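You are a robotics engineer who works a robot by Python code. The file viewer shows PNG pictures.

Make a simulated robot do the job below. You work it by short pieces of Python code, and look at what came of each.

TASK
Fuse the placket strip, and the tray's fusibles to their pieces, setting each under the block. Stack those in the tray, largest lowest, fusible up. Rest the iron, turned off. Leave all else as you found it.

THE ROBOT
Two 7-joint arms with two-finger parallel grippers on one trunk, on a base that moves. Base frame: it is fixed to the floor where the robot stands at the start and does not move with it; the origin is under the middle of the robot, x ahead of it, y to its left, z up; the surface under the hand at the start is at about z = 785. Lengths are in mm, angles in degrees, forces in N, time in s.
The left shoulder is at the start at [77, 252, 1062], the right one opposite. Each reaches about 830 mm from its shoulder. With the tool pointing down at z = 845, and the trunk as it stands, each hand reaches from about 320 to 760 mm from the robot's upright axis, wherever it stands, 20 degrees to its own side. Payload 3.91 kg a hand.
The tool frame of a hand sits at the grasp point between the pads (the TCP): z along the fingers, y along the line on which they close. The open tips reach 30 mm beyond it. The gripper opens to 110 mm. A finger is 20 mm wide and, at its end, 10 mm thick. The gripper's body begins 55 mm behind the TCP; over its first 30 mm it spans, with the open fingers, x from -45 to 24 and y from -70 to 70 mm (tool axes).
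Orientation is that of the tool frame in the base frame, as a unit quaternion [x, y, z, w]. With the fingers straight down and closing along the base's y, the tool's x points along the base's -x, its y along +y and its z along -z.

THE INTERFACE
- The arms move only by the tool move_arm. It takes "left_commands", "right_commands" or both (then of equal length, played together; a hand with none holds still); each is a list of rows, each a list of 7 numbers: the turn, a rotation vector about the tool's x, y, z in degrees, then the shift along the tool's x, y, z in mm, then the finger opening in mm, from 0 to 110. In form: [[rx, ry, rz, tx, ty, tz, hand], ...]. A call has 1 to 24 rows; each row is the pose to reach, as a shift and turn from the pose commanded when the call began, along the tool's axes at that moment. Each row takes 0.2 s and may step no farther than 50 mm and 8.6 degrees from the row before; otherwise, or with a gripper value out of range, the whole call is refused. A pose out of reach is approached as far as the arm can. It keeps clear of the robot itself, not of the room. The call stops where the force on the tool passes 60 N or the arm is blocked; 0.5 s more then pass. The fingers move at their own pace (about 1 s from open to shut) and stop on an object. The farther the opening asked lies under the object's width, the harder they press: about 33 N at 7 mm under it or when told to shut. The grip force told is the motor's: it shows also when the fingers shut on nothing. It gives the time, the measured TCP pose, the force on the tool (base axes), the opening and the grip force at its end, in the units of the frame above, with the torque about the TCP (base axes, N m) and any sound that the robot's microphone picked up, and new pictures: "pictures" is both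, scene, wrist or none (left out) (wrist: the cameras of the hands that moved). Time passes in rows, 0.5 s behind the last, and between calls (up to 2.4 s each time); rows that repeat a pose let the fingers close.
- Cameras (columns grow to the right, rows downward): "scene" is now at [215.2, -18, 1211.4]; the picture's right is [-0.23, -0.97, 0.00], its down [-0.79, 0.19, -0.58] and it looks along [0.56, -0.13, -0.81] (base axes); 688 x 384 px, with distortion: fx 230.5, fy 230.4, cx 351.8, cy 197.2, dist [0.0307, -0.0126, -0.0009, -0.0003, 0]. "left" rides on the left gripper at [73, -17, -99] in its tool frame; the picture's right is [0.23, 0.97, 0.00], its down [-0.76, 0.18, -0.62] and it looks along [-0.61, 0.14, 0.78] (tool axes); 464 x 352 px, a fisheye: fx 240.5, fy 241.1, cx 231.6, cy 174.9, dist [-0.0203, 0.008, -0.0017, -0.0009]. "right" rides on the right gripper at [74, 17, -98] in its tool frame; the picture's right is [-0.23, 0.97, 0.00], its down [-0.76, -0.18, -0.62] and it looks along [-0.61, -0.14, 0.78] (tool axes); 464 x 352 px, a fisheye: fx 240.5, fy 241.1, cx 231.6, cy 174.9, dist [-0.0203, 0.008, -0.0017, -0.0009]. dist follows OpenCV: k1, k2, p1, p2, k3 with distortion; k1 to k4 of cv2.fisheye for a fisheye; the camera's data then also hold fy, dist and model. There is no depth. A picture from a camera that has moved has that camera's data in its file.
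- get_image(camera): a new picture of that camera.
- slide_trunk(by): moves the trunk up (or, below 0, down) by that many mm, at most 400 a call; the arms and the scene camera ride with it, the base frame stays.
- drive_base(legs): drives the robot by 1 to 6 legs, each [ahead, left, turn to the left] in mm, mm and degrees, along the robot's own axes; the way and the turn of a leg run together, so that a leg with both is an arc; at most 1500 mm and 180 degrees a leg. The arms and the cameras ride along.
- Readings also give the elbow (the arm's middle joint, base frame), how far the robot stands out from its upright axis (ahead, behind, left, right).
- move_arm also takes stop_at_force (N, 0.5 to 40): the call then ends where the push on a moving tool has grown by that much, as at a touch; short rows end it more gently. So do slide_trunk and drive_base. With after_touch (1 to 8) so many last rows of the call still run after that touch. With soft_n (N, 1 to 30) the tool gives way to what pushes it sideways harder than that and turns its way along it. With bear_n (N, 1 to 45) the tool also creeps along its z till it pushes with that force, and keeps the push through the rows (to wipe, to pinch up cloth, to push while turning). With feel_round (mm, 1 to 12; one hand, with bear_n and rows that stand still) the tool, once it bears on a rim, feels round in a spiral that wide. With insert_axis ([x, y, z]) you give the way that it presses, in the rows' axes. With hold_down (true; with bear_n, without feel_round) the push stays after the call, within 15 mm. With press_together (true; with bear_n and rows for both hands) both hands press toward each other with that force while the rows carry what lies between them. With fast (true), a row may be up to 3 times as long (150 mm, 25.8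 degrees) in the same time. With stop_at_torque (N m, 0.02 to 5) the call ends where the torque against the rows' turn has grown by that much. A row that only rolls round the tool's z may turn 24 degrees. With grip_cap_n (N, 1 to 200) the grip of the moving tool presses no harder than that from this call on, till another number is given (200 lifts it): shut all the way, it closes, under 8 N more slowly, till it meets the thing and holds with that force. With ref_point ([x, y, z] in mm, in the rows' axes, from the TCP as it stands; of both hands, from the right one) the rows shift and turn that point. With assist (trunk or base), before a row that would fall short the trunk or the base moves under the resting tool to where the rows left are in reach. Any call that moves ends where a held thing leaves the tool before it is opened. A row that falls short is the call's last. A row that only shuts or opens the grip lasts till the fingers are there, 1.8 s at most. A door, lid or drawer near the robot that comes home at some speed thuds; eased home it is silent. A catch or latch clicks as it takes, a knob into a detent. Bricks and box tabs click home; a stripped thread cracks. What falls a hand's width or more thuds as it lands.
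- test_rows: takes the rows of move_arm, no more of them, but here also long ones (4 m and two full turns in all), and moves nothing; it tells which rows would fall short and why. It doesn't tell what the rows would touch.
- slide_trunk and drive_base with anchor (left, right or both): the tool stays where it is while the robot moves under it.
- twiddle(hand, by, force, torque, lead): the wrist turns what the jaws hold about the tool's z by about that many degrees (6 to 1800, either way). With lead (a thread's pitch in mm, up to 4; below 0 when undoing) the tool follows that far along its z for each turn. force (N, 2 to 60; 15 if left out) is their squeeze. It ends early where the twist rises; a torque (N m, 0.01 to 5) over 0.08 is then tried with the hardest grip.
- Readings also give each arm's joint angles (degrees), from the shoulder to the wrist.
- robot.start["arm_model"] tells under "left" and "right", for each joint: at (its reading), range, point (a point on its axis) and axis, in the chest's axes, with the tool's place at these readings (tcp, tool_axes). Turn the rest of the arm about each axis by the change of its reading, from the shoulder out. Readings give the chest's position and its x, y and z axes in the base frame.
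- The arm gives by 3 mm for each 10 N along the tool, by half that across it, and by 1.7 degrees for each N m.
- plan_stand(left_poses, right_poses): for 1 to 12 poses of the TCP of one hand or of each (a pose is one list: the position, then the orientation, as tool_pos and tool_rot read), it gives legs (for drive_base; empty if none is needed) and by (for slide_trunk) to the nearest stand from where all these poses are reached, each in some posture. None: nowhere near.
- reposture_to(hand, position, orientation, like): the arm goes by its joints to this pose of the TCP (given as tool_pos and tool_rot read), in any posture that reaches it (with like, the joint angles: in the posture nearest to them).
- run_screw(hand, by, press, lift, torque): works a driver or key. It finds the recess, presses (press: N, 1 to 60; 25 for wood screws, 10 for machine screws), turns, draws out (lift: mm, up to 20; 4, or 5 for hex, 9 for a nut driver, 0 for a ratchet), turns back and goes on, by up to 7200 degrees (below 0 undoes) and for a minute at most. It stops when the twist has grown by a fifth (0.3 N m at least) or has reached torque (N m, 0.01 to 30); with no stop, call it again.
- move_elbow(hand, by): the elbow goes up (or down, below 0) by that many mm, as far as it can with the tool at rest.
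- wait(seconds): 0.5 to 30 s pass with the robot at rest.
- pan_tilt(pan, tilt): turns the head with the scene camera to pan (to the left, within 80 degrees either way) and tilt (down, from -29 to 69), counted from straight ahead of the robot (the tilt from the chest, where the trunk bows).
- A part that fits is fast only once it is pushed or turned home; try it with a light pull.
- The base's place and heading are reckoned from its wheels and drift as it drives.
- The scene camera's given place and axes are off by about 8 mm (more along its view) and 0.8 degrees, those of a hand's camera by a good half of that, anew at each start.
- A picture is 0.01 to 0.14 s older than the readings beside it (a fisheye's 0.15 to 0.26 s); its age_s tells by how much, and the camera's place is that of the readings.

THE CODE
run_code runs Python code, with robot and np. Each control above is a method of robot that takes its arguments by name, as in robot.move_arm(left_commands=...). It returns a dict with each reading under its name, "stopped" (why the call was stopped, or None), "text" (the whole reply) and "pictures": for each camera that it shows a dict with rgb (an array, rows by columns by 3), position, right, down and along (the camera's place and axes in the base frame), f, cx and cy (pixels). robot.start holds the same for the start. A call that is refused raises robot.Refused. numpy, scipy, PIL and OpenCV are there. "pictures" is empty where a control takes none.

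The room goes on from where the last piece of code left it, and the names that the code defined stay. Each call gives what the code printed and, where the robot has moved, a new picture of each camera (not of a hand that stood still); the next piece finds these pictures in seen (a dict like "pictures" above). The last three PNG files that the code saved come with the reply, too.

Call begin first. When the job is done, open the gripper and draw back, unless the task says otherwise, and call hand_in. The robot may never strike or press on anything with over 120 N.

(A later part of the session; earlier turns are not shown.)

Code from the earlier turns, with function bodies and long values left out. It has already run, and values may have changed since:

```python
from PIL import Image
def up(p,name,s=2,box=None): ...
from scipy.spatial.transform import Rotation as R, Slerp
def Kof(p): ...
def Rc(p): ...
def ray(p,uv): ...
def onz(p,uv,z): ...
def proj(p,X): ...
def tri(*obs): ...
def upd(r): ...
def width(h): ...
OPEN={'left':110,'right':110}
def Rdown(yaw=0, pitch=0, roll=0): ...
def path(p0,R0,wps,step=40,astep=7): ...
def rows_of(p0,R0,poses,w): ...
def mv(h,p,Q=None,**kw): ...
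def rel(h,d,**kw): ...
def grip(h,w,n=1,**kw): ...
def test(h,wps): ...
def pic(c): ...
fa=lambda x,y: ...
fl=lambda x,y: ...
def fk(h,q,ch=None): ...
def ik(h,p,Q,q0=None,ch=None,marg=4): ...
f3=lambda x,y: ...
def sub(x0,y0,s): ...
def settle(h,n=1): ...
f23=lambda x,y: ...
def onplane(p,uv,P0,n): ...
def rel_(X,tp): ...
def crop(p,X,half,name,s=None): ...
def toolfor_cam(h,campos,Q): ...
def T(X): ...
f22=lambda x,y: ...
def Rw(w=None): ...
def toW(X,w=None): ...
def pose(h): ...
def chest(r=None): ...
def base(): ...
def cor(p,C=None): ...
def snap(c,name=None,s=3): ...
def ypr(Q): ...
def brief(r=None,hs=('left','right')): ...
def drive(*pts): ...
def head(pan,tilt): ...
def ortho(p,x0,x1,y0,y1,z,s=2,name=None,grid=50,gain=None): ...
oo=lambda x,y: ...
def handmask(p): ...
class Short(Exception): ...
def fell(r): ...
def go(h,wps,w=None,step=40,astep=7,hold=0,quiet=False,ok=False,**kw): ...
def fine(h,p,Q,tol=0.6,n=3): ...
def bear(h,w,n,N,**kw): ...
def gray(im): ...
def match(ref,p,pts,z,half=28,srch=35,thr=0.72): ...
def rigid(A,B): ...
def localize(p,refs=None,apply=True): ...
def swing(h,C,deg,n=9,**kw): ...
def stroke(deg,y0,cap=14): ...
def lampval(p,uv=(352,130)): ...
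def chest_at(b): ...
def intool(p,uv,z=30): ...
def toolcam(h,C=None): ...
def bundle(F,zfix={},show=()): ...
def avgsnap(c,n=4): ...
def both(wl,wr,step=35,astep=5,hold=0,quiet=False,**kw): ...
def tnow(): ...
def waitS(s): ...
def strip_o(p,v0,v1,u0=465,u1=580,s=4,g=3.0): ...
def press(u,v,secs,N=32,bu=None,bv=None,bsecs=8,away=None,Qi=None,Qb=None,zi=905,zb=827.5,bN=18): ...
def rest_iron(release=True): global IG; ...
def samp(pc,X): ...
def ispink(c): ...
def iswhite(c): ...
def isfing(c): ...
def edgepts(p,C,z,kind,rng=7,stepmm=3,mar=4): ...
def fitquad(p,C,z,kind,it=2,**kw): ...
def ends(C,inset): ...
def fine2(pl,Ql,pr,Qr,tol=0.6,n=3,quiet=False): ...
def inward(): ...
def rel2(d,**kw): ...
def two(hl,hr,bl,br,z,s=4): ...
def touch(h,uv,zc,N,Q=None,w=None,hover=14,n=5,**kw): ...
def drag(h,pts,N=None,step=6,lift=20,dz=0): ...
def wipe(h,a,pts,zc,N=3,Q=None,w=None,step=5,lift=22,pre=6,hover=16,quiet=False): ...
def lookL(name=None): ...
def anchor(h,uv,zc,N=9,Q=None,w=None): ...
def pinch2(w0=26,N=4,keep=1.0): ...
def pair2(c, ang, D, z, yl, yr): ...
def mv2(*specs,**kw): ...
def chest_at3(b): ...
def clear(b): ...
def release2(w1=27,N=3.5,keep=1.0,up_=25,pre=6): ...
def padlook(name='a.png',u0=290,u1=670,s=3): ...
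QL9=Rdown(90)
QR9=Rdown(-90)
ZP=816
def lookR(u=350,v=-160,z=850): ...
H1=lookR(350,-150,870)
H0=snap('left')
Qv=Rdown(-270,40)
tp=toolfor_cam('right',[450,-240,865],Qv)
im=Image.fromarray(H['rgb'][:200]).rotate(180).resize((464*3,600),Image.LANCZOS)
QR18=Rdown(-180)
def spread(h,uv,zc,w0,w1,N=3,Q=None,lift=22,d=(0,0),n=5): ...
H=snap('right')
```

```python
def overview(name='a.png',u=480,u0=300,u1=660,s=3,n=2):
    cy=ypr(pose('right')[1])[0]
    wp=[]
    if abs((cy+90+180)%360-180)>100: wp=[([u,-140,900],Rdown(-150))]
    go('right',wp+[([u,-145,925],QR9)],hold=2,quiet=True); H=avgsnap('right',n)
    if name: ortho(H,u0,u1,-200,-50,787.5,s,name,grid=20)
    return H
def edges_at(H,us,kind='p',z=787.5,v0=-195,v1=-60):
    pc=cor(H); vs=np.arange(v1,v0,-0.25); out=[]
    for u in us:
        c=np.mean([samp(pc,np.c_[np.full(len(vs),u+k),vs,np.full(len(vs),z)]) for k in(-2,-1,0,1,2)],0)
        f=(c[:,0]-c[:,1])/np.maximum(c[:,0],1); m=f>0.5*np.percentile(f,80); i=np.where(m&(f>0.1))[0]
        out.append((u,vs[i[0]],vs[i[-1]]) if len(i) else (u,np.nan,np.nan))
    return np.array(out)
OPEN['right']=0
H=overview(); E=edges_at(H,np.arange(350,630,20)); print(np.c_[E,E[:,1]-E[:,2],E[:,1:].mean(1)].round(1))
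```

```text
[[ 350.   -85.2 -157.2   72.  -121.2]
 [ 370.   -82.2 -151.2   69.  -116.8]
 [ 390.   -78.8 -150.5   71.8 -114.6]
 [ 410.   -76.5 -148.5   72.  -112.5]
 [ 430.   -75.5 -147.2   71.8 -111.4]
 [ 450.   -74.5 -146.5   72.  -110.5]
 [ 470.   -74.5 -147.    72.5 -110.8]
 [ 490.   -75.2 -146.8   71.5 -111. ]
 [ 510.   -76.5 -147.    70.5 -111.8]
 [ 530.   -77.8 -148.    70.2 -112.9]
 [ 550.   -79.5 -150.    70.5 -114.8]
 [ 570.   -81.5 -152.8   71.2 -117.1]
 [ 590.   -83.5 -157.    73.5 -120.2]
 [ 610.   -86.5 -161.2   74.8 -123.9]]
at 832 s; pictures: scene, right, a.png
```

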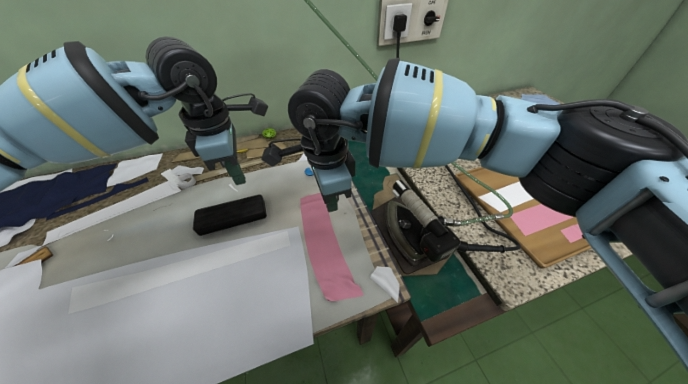

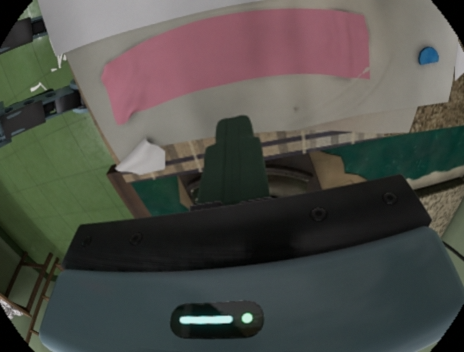

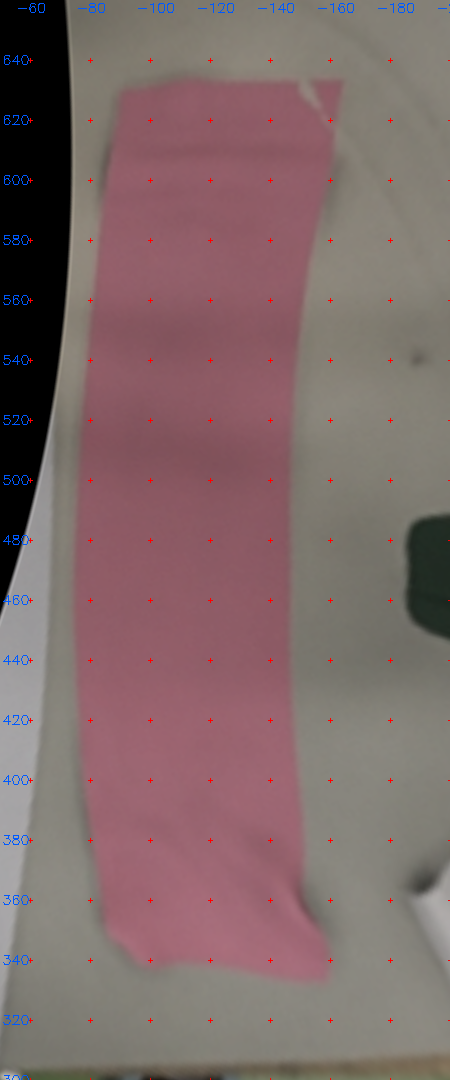

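```python
def stretch2(a0,ya0,a1,ya1,b0,yb0,b1,yb1,zc,wl=46,wr=44,N=8,n=8,lift=25):
    OPEN['left'],OPEN['right']=wl,wr
    both([(np.r_[a0,zc+30],Rdown(ya0))],[(np.r_[b0,zc+30],Rdown(yb0))],astep=8,quiet=True)
    fine2(np.r_[a0,zc+4],Rdown(ya0),np.r_[b0,zc+4],Rdown(yb0),tol=1,n=2,quiet=True)
    (pl,Ql),(pr,Qr)=pose('left'),pose('right'); T=[0]*7+list(np.linspace(0,1,n+1)[1:])+[1]
    a0,a1,b0,b1=map(np.array,(a0,a1,b0,b1))
    L=[(pl+np.r_[(a1-a0)*t,0],R.from_euler('z',(ya1-ya0)*t,degrees=True)*Ql) for t in T]
    Rr=[(pr+np.r_[(b1-b0)*t,0],R.from_euler('z',(yb1-yb0)*t,degrees=True)*Qr) for t in T]
    r=upd(robot.move_arm(left_commands=rows_of(pl,Ql,L,wl),right_commands=rows_of(pr,Qr,Rr,wr),bear_n=N)); brief(r)
    if lift: rel2([0,0,lift],step=10,quiet=True)
mv('right',[380,-130,900],Rdown(-40),quiet=True)
stretch2((612,-124.5),169.5,(620,-124),180,(362,-118),7,(351,-124),0,ZP)
mv('left',[600,20,930],Rdown(150),quiet=True)
H=overview(); E=edges_at(H,np.arange(350,630,20)); print(np.c_[E,E[:,1]-E[:,2],E[:,1:].mean(1)].round(1))
```

```text
t 841.2 stop: - | base [ -7.  -10.7 -19.7] trunk 132.0
  left [ 618.3 -126.5  817.3] ypr [179.8   0.2   0. ] F [-1.9 -0.1  6.7] T [0.09, 0.02, -0.05] w 45.8 g 0.1 J [104, 12, -83, 57, -104, 85, 64]
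  right [ 352.1 -124.1  814.9] ypr [-0.3  0.3  0.3] F [4.2 1.5 9.5] T [-0.16, -0.05, 0.1] w 44.0 g 0.0 J [108, 12, -100, 109, -104, 82, -101]
[[ 350.   -87.2 -158.5   71.2 -122.9]
 [ 370.   -87.5 -158.    70.5 -122.8]
 [ 390.   -86.8 -158.    71.2 -122.4]
 [ 410.   -86.8 -157.5   70.8 -122.1]
 [ 430.   -86.5 -157.2   70.8 -121.9]
 [ 450.   -86.5 -157.5   71.  -122. ]
 [ 470.   -86.8 -157.2   70.5 -122. ]
 [ 490.   -87.  -157.5   70.5 -122.2]
 [ 510.   -86.8 -157.5   70.8 -122.1]
 [ 530.   -86.8 -157.8   71.  -122.2]
 [ 550.   -87.  -158.    71.  -122.5]
 [ 570.   -87.  -158.5   71.5 -122.8]
 [ 590.   -86.8 -159.2   72.5 -123. ]
 [ 610.   -87.2 -160.8   73.5 -124. ]]
at 847 s; pictures: scene, right, left, a.png
```

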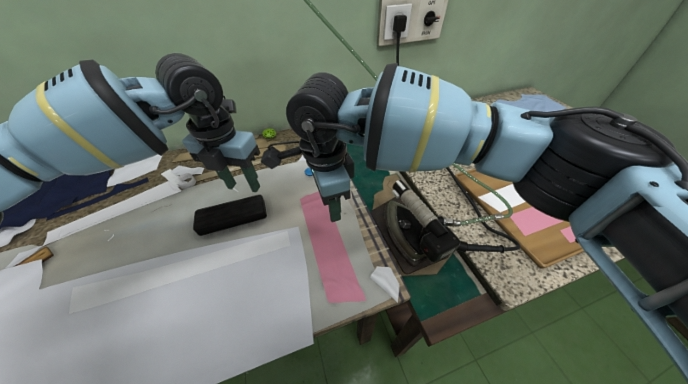

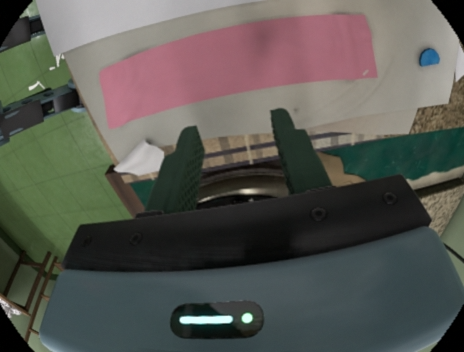

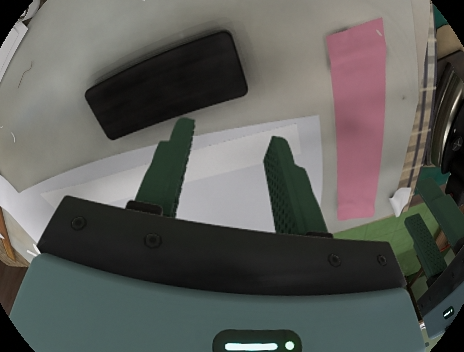

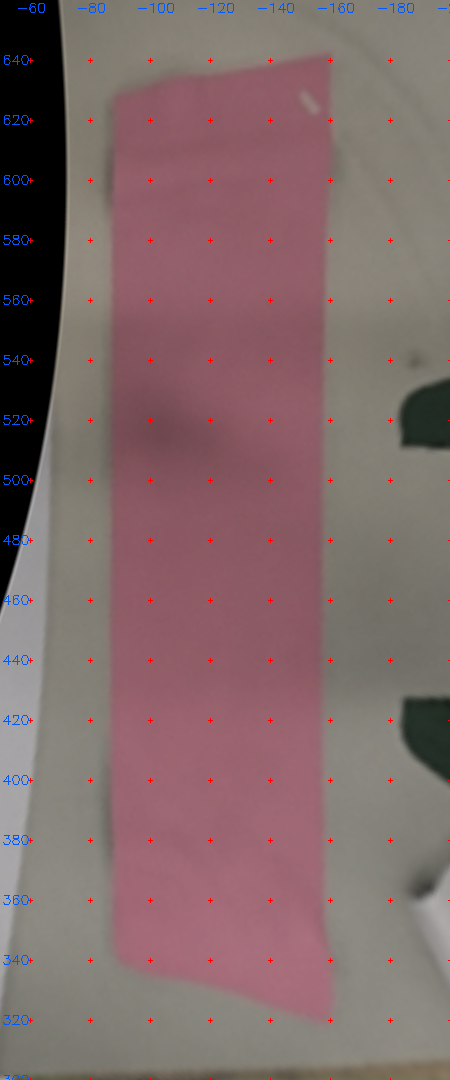

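```python
def stretch2(a0,ya0,a1,ya1,b0,yb0,b1,yb1,zc,wl=46,wr=44,N=8,n=8,lift=25,dw=0,hover=30):
    OPEN['left'],OPEN['right']=wl,wr
    both([(np.r_[a0,zc+hover],Rdown(ya0))],[(np.r_[b0,zc+hover],Rdown(yb0))],astep=8,quiet=True)
    fine2(np.r_[a0,zc+4],Rdown(ya0),np.r_[b0,zc+4],Rdown(yb0),tol=1,n=2,quiet=True)
    (pl,Ql),(pr,Qr)=pose('left'),pose('right'); T=[0]*6+list(np.linspace(0,1,n+1)[1:])+[1]
    a0,a1,b0,b1=map(lambda x:np.array(x,float),(a0,a1,b0,b1))
    L=[(pl+np.r_[(a1-a0)*t,0],R.from_euler('z',(ya1-ya0)*t,degrees=True)*Ql) for t in T]
    Rr=[(pr+np.r_[(b1-b0)*t,0],R.from_euler('z',(yb1-yb0)*t,degrees=True)*Qr) for t in T]
    lc,rc=rows_of(pl,Ql,L,wl),rows_of(pr,Qr,Rr,wr)
    if dw:
        for c,w in((lc,wl),(rc,wr)):
            for row in c[6+n//2:]: row[6]=w+dw
        OPEN['left'],OPEN['right']=wl+dw,wr+dw
    r=upd(robot.move_arm(left_commands=lc,right_commands=rc,bear_n=N)); brief(r)
    if lift: rel2([0,0,lift],step=10,quiet=True)
mv('right',[400,-130,900],Rdown(-40),quiet=True)
v=-122.3
stretch2((550,v),180,(550,v),180,(405,v),0,(405,v),0,ZP,42,42,n=2,dw=8)
stretch2((622,-123.5),186,(626,-123.5),186,(478,v),0,(478,v),0,ZP,44,42,n=2,dw=7,hover=20)
stretch2((622,-123.5),186,(623,-123.5),186,(343,-123),-8,(338,-123),-8,ZP,50,44,n=2,dw=4,hover=20)
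mv('left',[600,20,930],Rdown(150),quiet=True)
H=overview(); E=edges_at(H,np.arange(350,630,20)); print(np.c_[E,E[:,1]-E[:,2],E[:,1:].mean(1)].round(1))
```

```text
t 854.2 stop: - | base [ -7.  -10.7 -19.7] trunk 132.0
  left [ 549.9 -123.6  816.7] ypr [-180.    -0.     0.1] F [-0.   0.4  7.2] T [0.09, 0.01, -0.01] w 49.0 g 0.1 J [101, 18, -83, 78, -107, 88, 79]
  right [ 404.3 -121.3  815.8] ypr [-0.1  0.2  0. ] F [-0.4 -0.7  7.1] T [-0.03, 0.03, 0.02] w 49.3 g 0.0 J [107, 8, -97, 97, -103, 83, -110]
t 859.2 stop: - | base [ -7.1 -10.6 -19.7] trunk 132.0
  left [ 621.3 -124.5  815.3] ypr [-173.7   -0.3   -0. ] F [-3.2 -1.1  7.8] T [0.06, 0.18, 0.03] w 50.4 g 0.1 J [103, 12, -81, 56, -106, 86, 69]
  right [ 477.5 -122.8  815.8] ypr [0.4 0.1 0.1] F [ 0.3 -0.1  8.1] T [-0.17, -0.02, 0.03] w 48.4 g 0.0 J [107, 2, -95, 77, -100, 82, -124]
t 864.8 stop: - | base [ -7.  -10.6 -19.7] trunk 132.0
  left [ 623.8 -125.6  815.8] ypr [-174.    -0.     0.1] F [-1.7 -0.   7.3] T [0.04, 0.04, 0.06] w 53.5 g 0.1 J [103, 12, -81, 55, -105, 86, 69]
  right [ 339.5 -122.9  817.5] ypr [-8.1  0.6 -0. ] F [2.9 2.  8.7] T [-0.12, -0.03, 0.02] w 47.3 g 0.1 J [105, 12, -98, 112, -106, 85, -91]
[[ 350.   -88.5 -160.8   72.2 -124.6]
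 [ 370.   -88.2 -160.5   72.2 -124.4]
 [ 390.   -87.8 -161.    73.2 -124.4]
 [ 410.   -88.  -160.5   72.5 -124.2]
 [ 430.   -88.  -160.5   72.5 -124.2]
 [ 450.   -87.8 -160.2   72.5 -124. ]
 [ 470.   -87.8 -160.5   72.8 -124.1]
 [ 490.   -88.  -160.2   72.2 -124.1]
 [ 510.   -87.5 -160.2   72.8 -123.9]
 [ 530.   -87.  -160.5   73.5 -123.8]
 [ 550.   -87.2 -160.5   73.2 -123.9]
 [ 570.   -87.5 -160.5   73.  -124. ]
 [ 590.   -87.2 -161.2   74.  -124.2]
 [ 610.   -88.5 -163.    74.5 -125.8]]
at 871 s; pictures: scene, right, left, a.png
```

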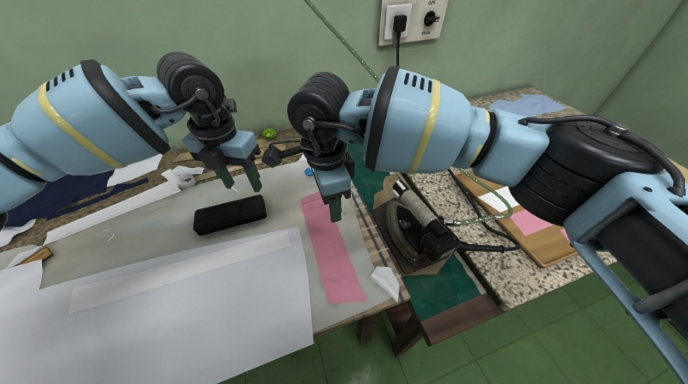

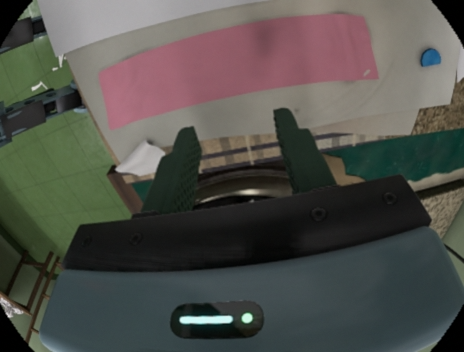

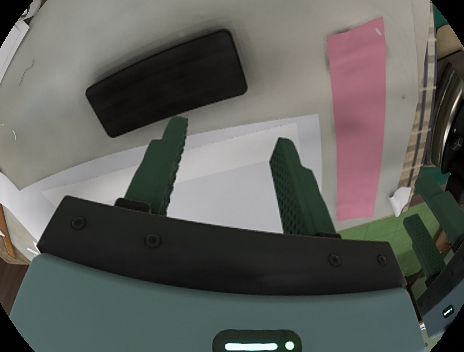

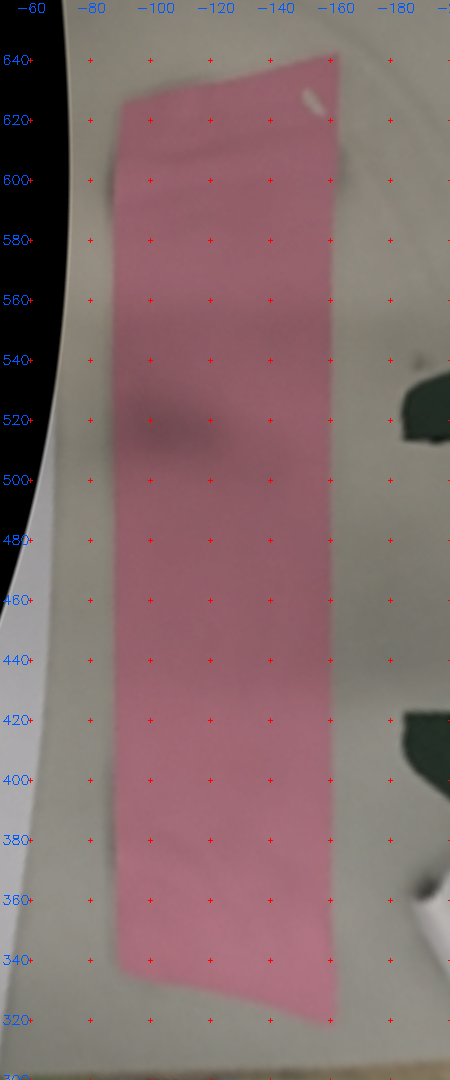

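```python
PADP={}
C,n=fitquad(H,[(643,-162),(318,-161),(337,-88),(626,-88)],787.5,'p',rng=5); PADP[1]=C; print(C.round(1),n); HP1=H
def carrypose(yl=180,yr=0,D=300,z=1000,ah=425):
    b=base(); c=b[:2]+ah*np.array([np.cos(np.radians(b[2])),np.sin(np.radians(b[2]))])
    return (c,b[2],D,z,yl,yr)
def to_tray(v=-744):
    drive((-112,-10,0),(-112,v,0)); p=snap('scene'); localize(p); print(base()); return p
def to_pad():
    drive((-112,-10,0),(-110,-10,-20),(-5,-10,-20)); p=snap('scene'); localize(p); print(base()); return p
OPEN['left']=OPEN['right']=27
mv2(carrypose(D=400),quiet=True,astep=7)
T=to_tray()
ortho(T,240,620,-1100,-480,761,2,'b.png')
```

```text
[[ 641.8 -160.8]
 [ 318.9 -160.5]
 [ 336.6  -88.4]
 [ 626.   -86.9]] [105, 23, 94, 23]
t 881.8 stop: - | base [-104.3 -746.9    1.2] trunk 129.0
  left [ 312.3 -536.3  999.8] ypr [-178.6   -0.3   -0. ] F [-0.1 -0.3  0.5] T [-0.04, -0.02, -0.01] w 27.3 g 0.1 J [116, 48, -75, 121, -84, 102, 74]
  right [ 321.1 -937.2  999.9] ypr [ 1.5  0.2 -0.1] F [-0.1 -0.3 -0.2] T [-0.03, 0.03, 0.02] w 27.2 g 0.0 J [116, 48, -75, 122, -84, 102, -106]
localize: 53/60, rms 1.4, turn -0.84, shift [ 4.3 -0.4] at [ 520.9 -598.5]
[-102.2 -738.1    0.3]
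at 882 s; pictures: scene, right, left, b.png
```

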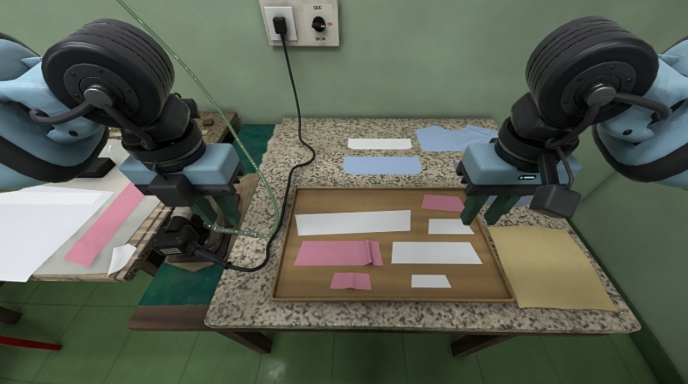

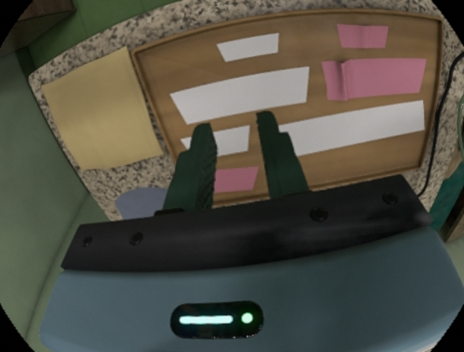

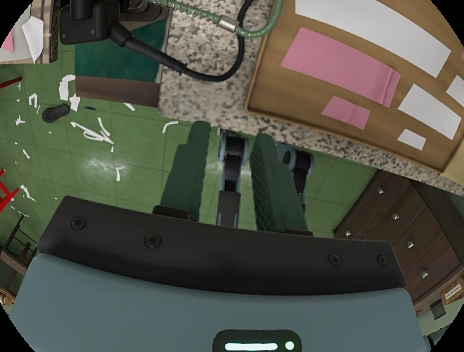

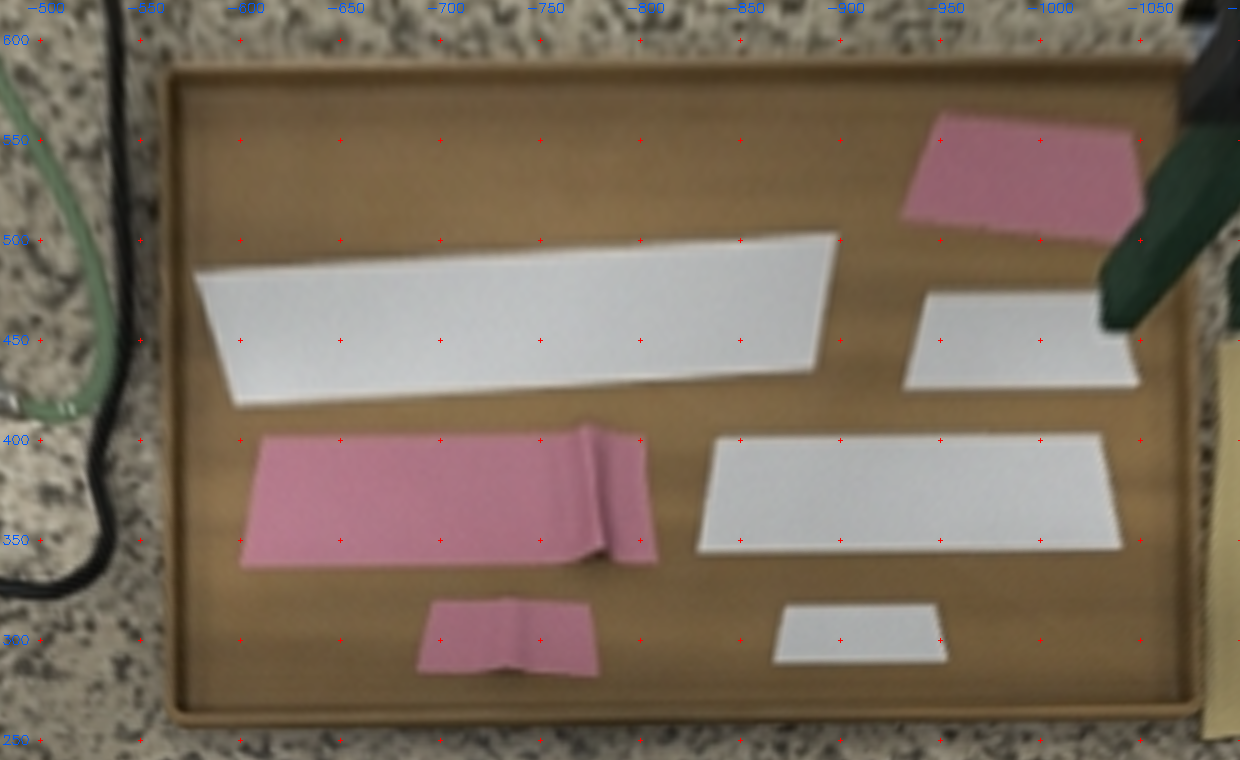

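```python
C,n=fitquad(T,[(484,-578),(503,-899),(435,-887),(417,-597)],761,'w',rng=5); print(C.round(1),n); CF=C
def frame(C,long=(0,1)):
    # origin: middle of the long edge; d: toward left end; m: into the piece
    a,b=C[long[0]],C[long[1]]; o=(a+b)/2; d=(a-b)/np.linalg.norm(a-b); m=np.array([d[1],-d[0]])
    if m@(C.mean(0)-o)<0: m=-m
    return o,d,m
o,d,m=frame(CF); ang=np.degrees(np.arctan2(-d[0],d[1])); print(o,d,m,ang)
HALF=127; LAT=16
l=o+d*HALF+m*LAT; r_=o-d*HALF+m*LAT; QLt,QRt=Rdown(180+ang),Rdown(ang)
both([([400,-630,980],QLt),(np.r_[l+[0,-15],900],QLt),(np.r_[l,825],QLt)],[([400,-890,980],QRt),(np.r_[r_,900],QRt),(np.r_[r_,825],QRt)],hold=2,stop_at_force=8)
HL=avgsnap('left',2); HR=avgsnap('right',2)
Image.fromarray(two(HL,HR,(400,540,-690,-550),(400,540,-930,-790),761)).save('a.png')
for H in (HL,HR):
    C,n=fitquad(H,CF,761,'w',rng=4,stepmm=2); print(C.round(1).tolist(),n)
```

```text
[[ 484.3 -576.6]
 [ 503.3 -898.7]
 [ 435.1 -886.3]
 [ 417.1 -597.3]] [105, 21, 94, 21]
[ 493.8 -737.7] [-0.1  1. ] [-1.  -0.1] 3.372337904800457
t 895.4 stop: - | base [-102.1 -738.     0.3] trunk 129.0
  left [ 472.4 -611.5  822.3] ypr [-176.9   -0.1   -0.4] F [-0.  -0.2  0.3] T [0.02, 0.01, -0.04] w 27.3 g 0.0 J [104, 22, -86, 77, -103, 86, 57]
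  right [ 485.4 -864.8  826.1] ypr [ 3.3  0.  -0.2] F [-0.2  1.  -0. ] T [0.0, 0.0, -0.02] w 27.2 g 0.0 J [104, 23, -85, 75, -103, 86, -131]
[[485.9, -576.3], [505.3, -902.8], [436.4, -889.9], [419.6, -597.0]] [155, 26, 120, 9]
[[485.3, -576.3], [504.9, -900.0], [436.6, -887.8], [418.9, -596.8]] [106, 15, 113, 0]
at 895 s; pictures: scene, right, left, a.png
```

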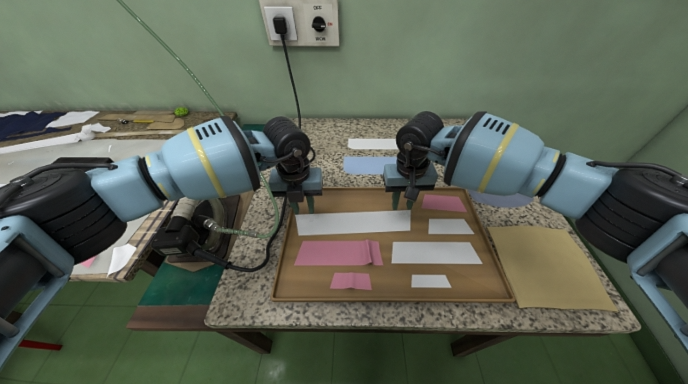

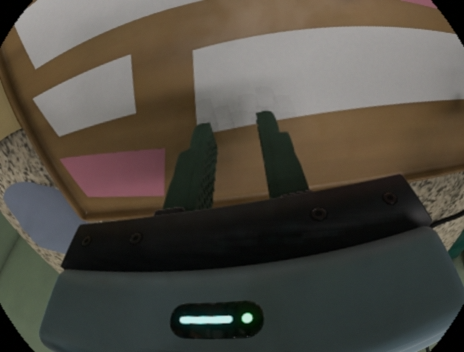

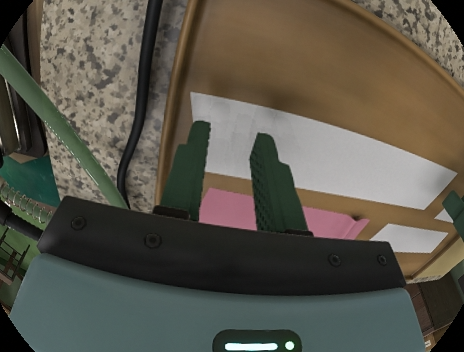

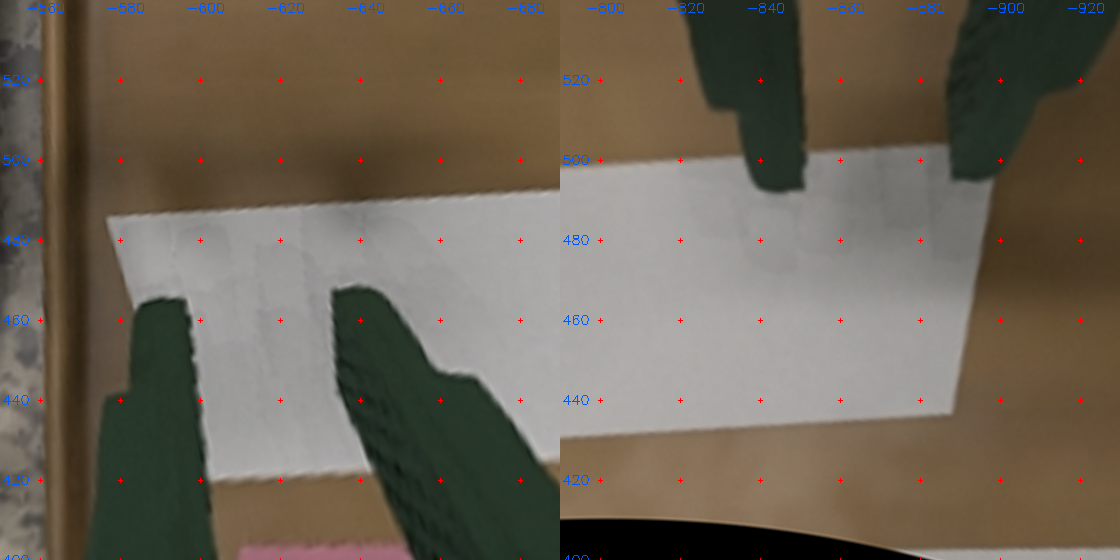

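```python
CF=np.array([(485.9,-576.3),(504.9,-900),(436.6,-887.8),(419.6,-597)])
o,d,m=frame(CF); l=o+d*HALF+m*LAT; r_=o-d*HALF+m*LAT
fine2(np.r_[l,794.5],QLt,np.r_[r_,794.5],QRt,quiet=True)
pinch2(27,5)
PL0,PR0=pose('left')[0],pose('right')[0]
GR=[((P[:2]-o)@d,(P[:2]-o)@m) for P in (PL0,PR0)]; print(np.round(GR,1))
HL2=snap('left'); HR2=snap('right')
Image.fromarray(two(HL2,HR2,(400,540,-690,-550),(400,540,-930,-790),761)).save('a.png')
print(width('left'),width('right'))
if min(width('left'),width('right'))>0.5:
    rel2([0,0,75],step=12,hold=2)
p=snap('scene'); up(p,'b.png',6,(260,150,440,260))
```

```text
t 898.9 stop: - | base [-102.1 -738.     0.3] trunk 129.0
  left [ 470.7 -612.5  791.4] ypr [-176.7    0.1    0. ] F [-0.3  0.4  3.5] T [-0.01, -0.02, 0.0] w 27.3 g 0.0 J [101, 21, -87, 74, -105, 83, 56]
  right [ 487.3 -865.6  791.6] ypr [ 3.3 -0.   0.1] F [ 0.2 -0.3  2.9] T [-0.08, 0.0, 0.0] w 27.2 g 0.2 J [101, 22, -86, 72, -104, 82, -133]
t 900.6 stop: - | base [-102.1 -738.     0.3] trunk 129.0
  left [ 473.  -625.4  791.1] ypr [-176.8   -0.1   -0.4] F [-0.4  0.7  4.1] T [0.03, -0.01, 0.02] w 1.7 g 6.5 J [101, 19, -87, 73, -105, 83, 57]
  right [ 486.9 -853.9  791.8] ypr [ 3.5  0.  -0.1] F [ 0.1 -1.1  3.7] T [-0.03, 0.0, 0.03] w 0.0 g 25.8 J [101, 20, -86, 71, -105, 83, -132]
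[[ 113.8   15.8]
 [-115.    15.3]]
1.7 0.0
at 901 s; pictures: scene, right, left, a.png, b.png
```

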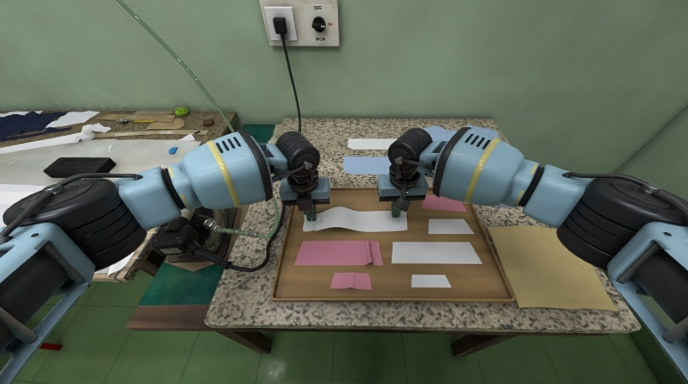

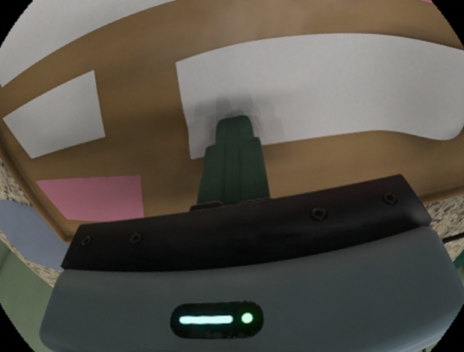

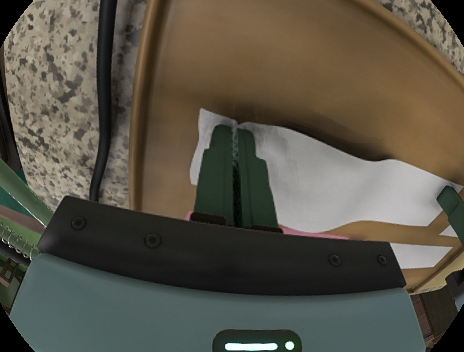

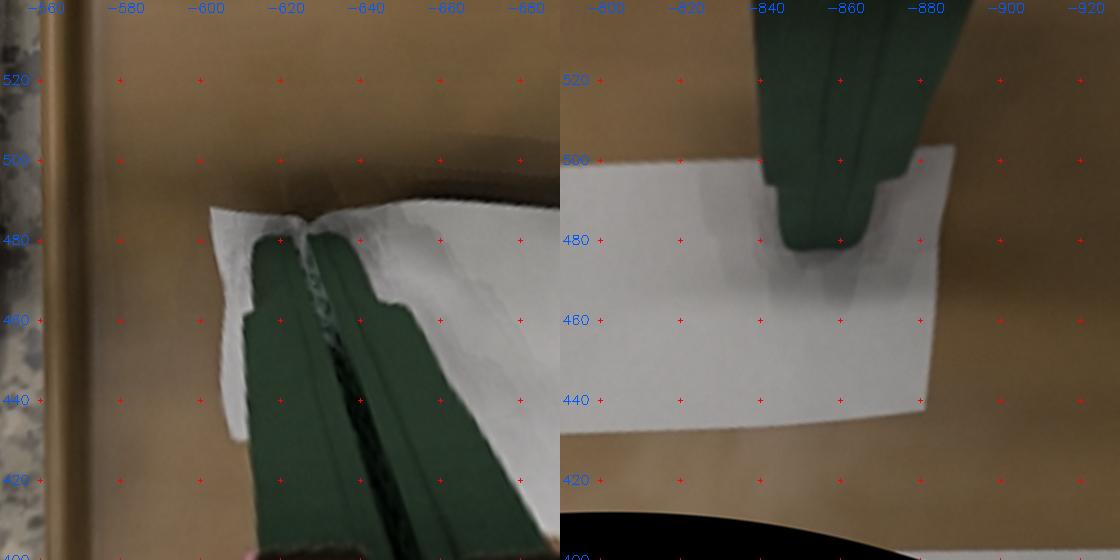

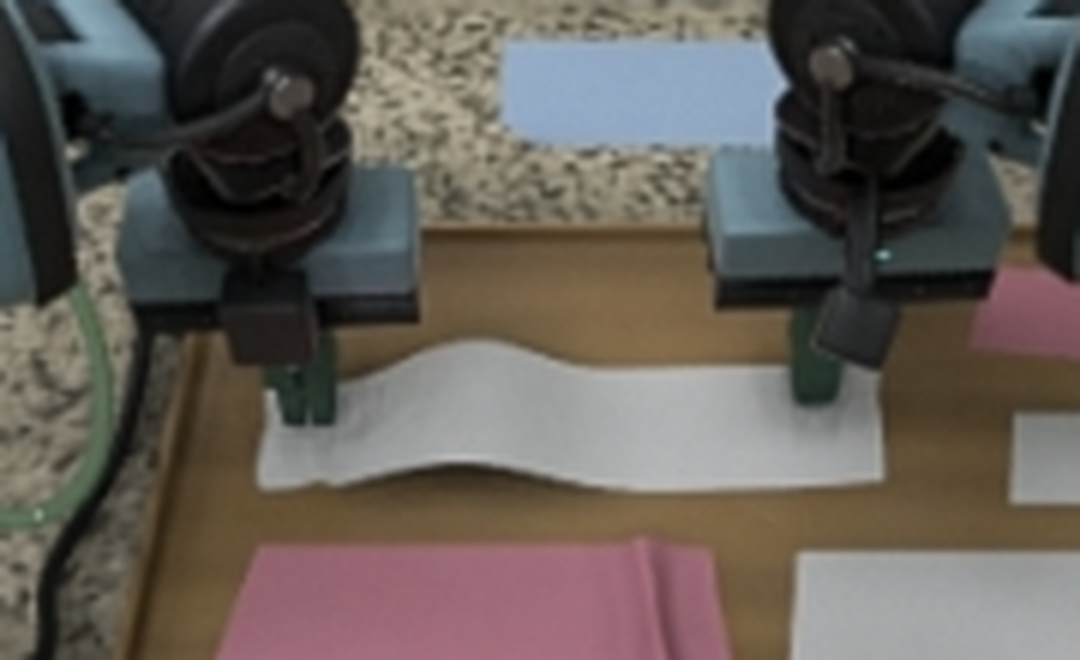

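```python
rel('right',[0,0,12],step=6,quiet=True); OPEN['right']=30
mv('right',np.r_[r_,825],QRt,hold=3,quiet=True)
HR=avgsnap('right',2); HL=snap('left')
Image.fromarray(two(HL,HR,(400,540,-690,-550),(400,540,-930,-790),761)).save('a.png')
C,n=fitquad(HR,CF,761,'w',rng=6,stepmm=2); print(C.round(1).tolist(),n)
p=snap('scene'); up(p,'b.png',6,(260,150,440,260))
```

```text
[[491.8, -574.4], [501.5, -903.2], [434.3, -890.1], [425.7, -595.1]] [91, 16, 116, 0]
at 903 s; pictures: scene, right, a.png, b.png
```

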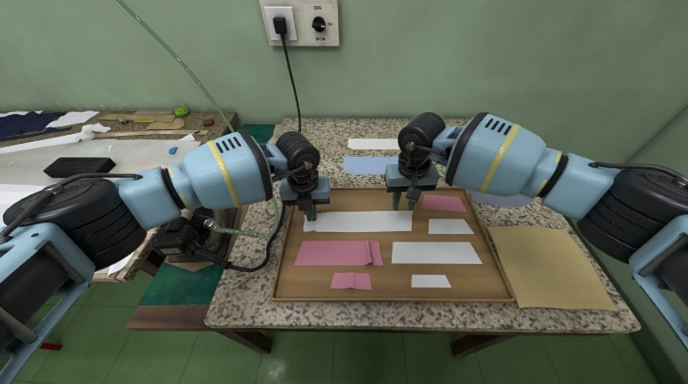

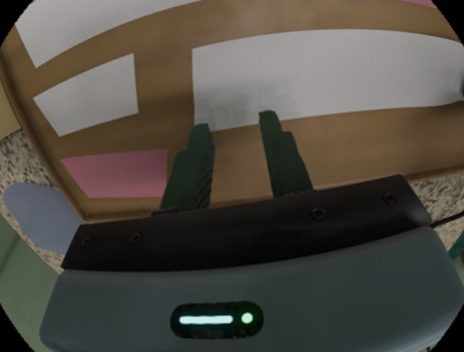

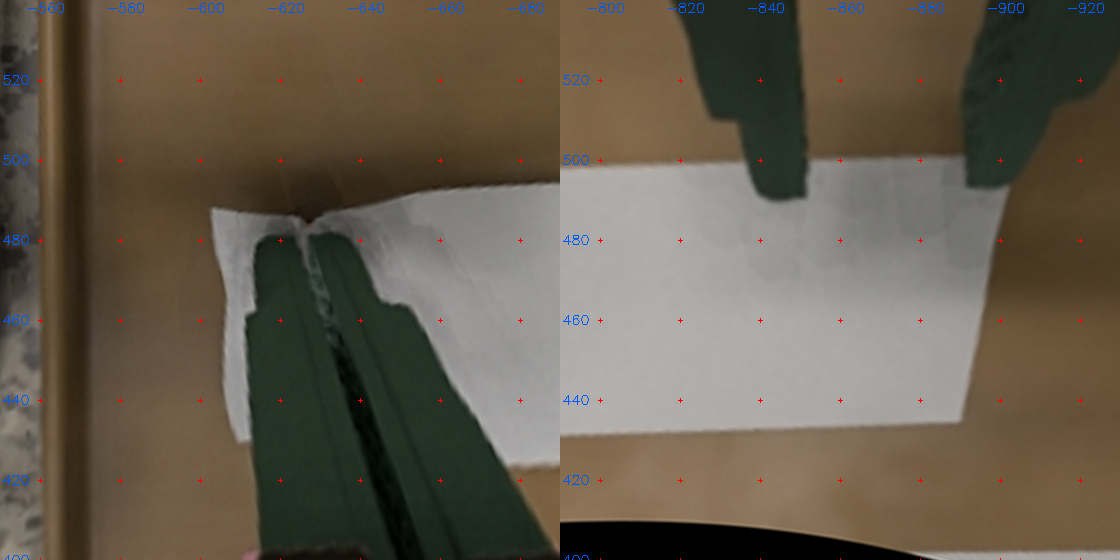

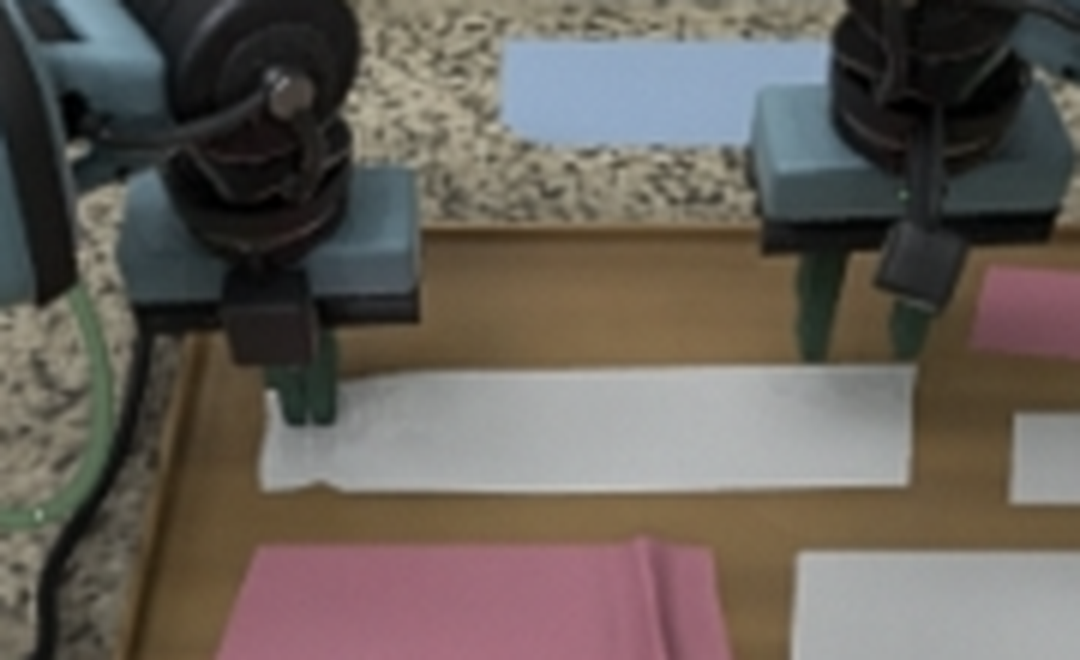

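```python
def pinch1(h,w0,N,sgn,keep=1.0):
    bear(h,w0,7,N)
    ws=list(np.linspace(w0,0,7)[1:])+[0,0]; sh=[keep*(w0-max(w,1.5))/2 for w in ws]; OPEN[h]=0
    r=upd(robot.move_arm(**{h+'_commands':[[0,0,0,0,float(sgn*s),0,float(w)] for w,s in zip(ws,sh)]})); brief(r,(h,))
    return width(h)
a2=1.7; d2=np.array([-np.sin(np.radians(a2)),np.cos(np.radians(a2))]); m2=np.array([-d2[1],d2[0]]); cr=np.array([501.5,-903.2])
r2=cr+d2*36+m2*LAT
fine('right',np.r_[r2,794.5],Rdown(a2),tol=0.8,n=2)
w=pinch1('right',30,9,inward()[1])
PL0,PR0=pose('left')[0],pose('right')[0]
print('right: from corner',(PR0[:2]-cr)@d2,(PR0[:2]-cr)@m2)
HL2=snap('left'); HR2=snap('right')
Image.fromarray(two(HL2,HR2,(400,540,-690,-550),(400,540,-930,-790),761)).save('a.png')
p=snap('scene'); up(p,'b.png',6,(260,150,440,260))
```

```text
t 904.1 stop: - | base [-102.1 -738.     0.3] trunk 129.0
  right [ 485.3 -867.7  794.8] ypr [ 2. -0.  0.] F [ 0.   0.  -0.4] T [-0.02, 0.03, 0.01] w 30.0 g 0.0 J [101, 23, -86, 73, -104, 83, -131]
t 905.7 stop: - | base [-102.1 -738.     0.3] trunk 129.0
  right [ 484.2 -867.6  791.7] ypr [2.  0.1 0. ] F [-1.  -1.2  6.9] T [-0.02, 0.03, -0.01] w 30.0 g 0.1 J [101, 23, -86, 72, -105, 83, -131]
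t 907.4 stop: - | base [-102.1 -738.     0.3] trunk 129.0
  right [ 484.7 -855.4  791.6] ypr [1.8 0.2 0. ] F [-0.4 -1.9  7.8] T [-0.03, 0.07, 0.01] w 3.7 g 4.4 J [101, 21, -86, 72, -105, 83, -130]
right: from corner 48.27323752046691 15.388245580409238
at 907 s; pictures: scene, right, a.png, b.png
```

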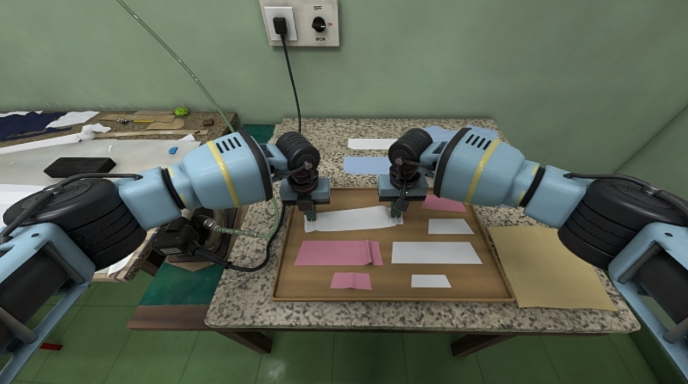

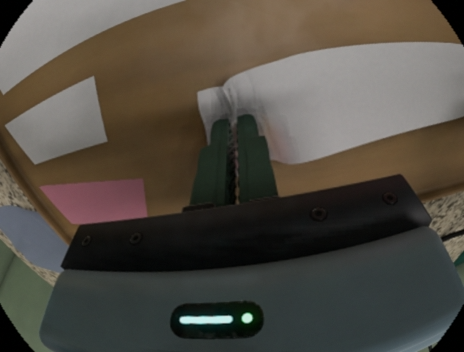

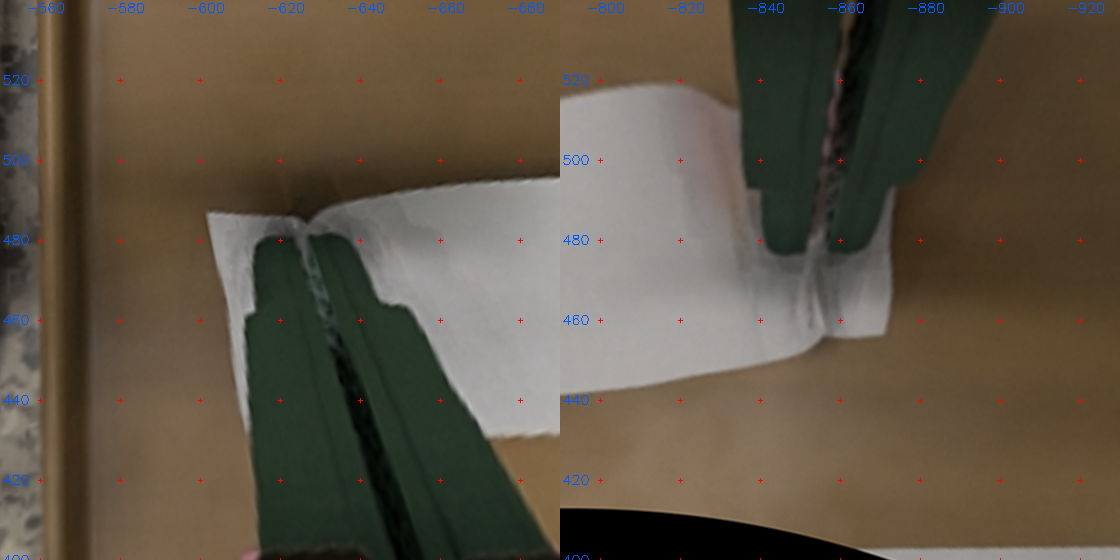

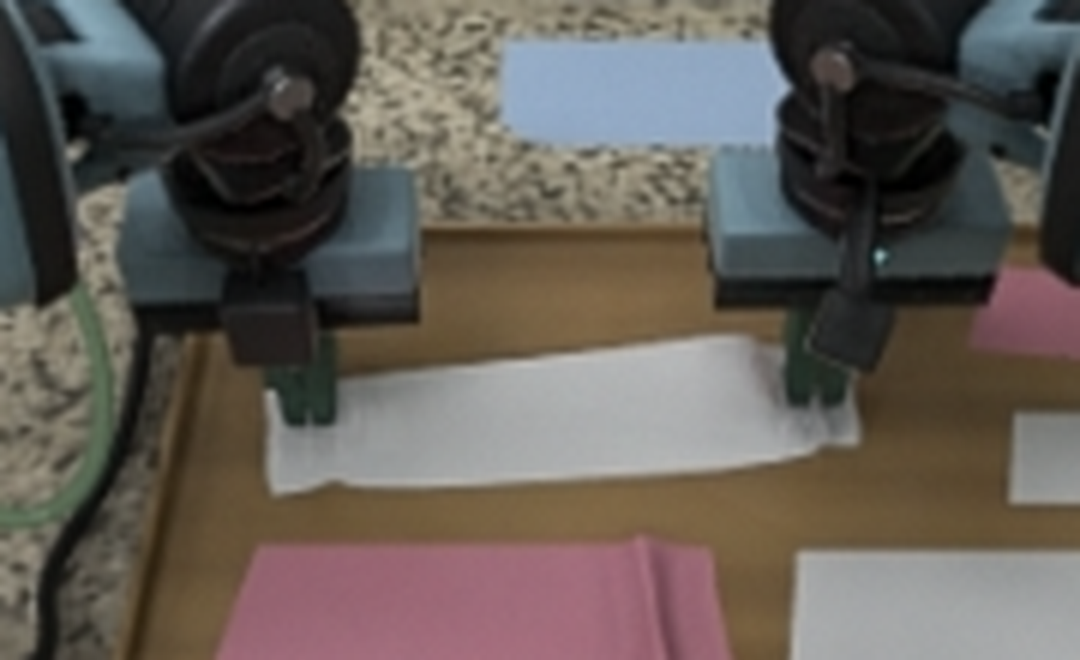

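```python
rel2([0,0,80],step=12,hold=2)
p=snap('scene'); up(p,'b.png',6,(260,130,440,240))
up(snap('left'),'a.png',2); up(snap('right'),'c.png',2)
```

```text
t 909.3 stop: - | base [-102.1 -738.     0.3] trunk 129.0
  left [ 473.4 -625.3  869.3] ypr [-176.8    0.4   -0.3] F [-0.5  0.4 -0.1] T [0.01, -0.01, 0.04] w 1.7 g 6.5 J [107, 21, -83, 78, -101, 91, 59]
  right [ 486.  -854.   867.2] ypr [ 1.8 -0.   0.1] F [-0.   0.3  0.3] T [-0.01, -0.0, -0.03] w 1.6 g 32.8 J [107, 22, -83, 76, -101, 90, -128]
at 909 s; pictures: scene, right, left, b.png, a.png, c.png
```

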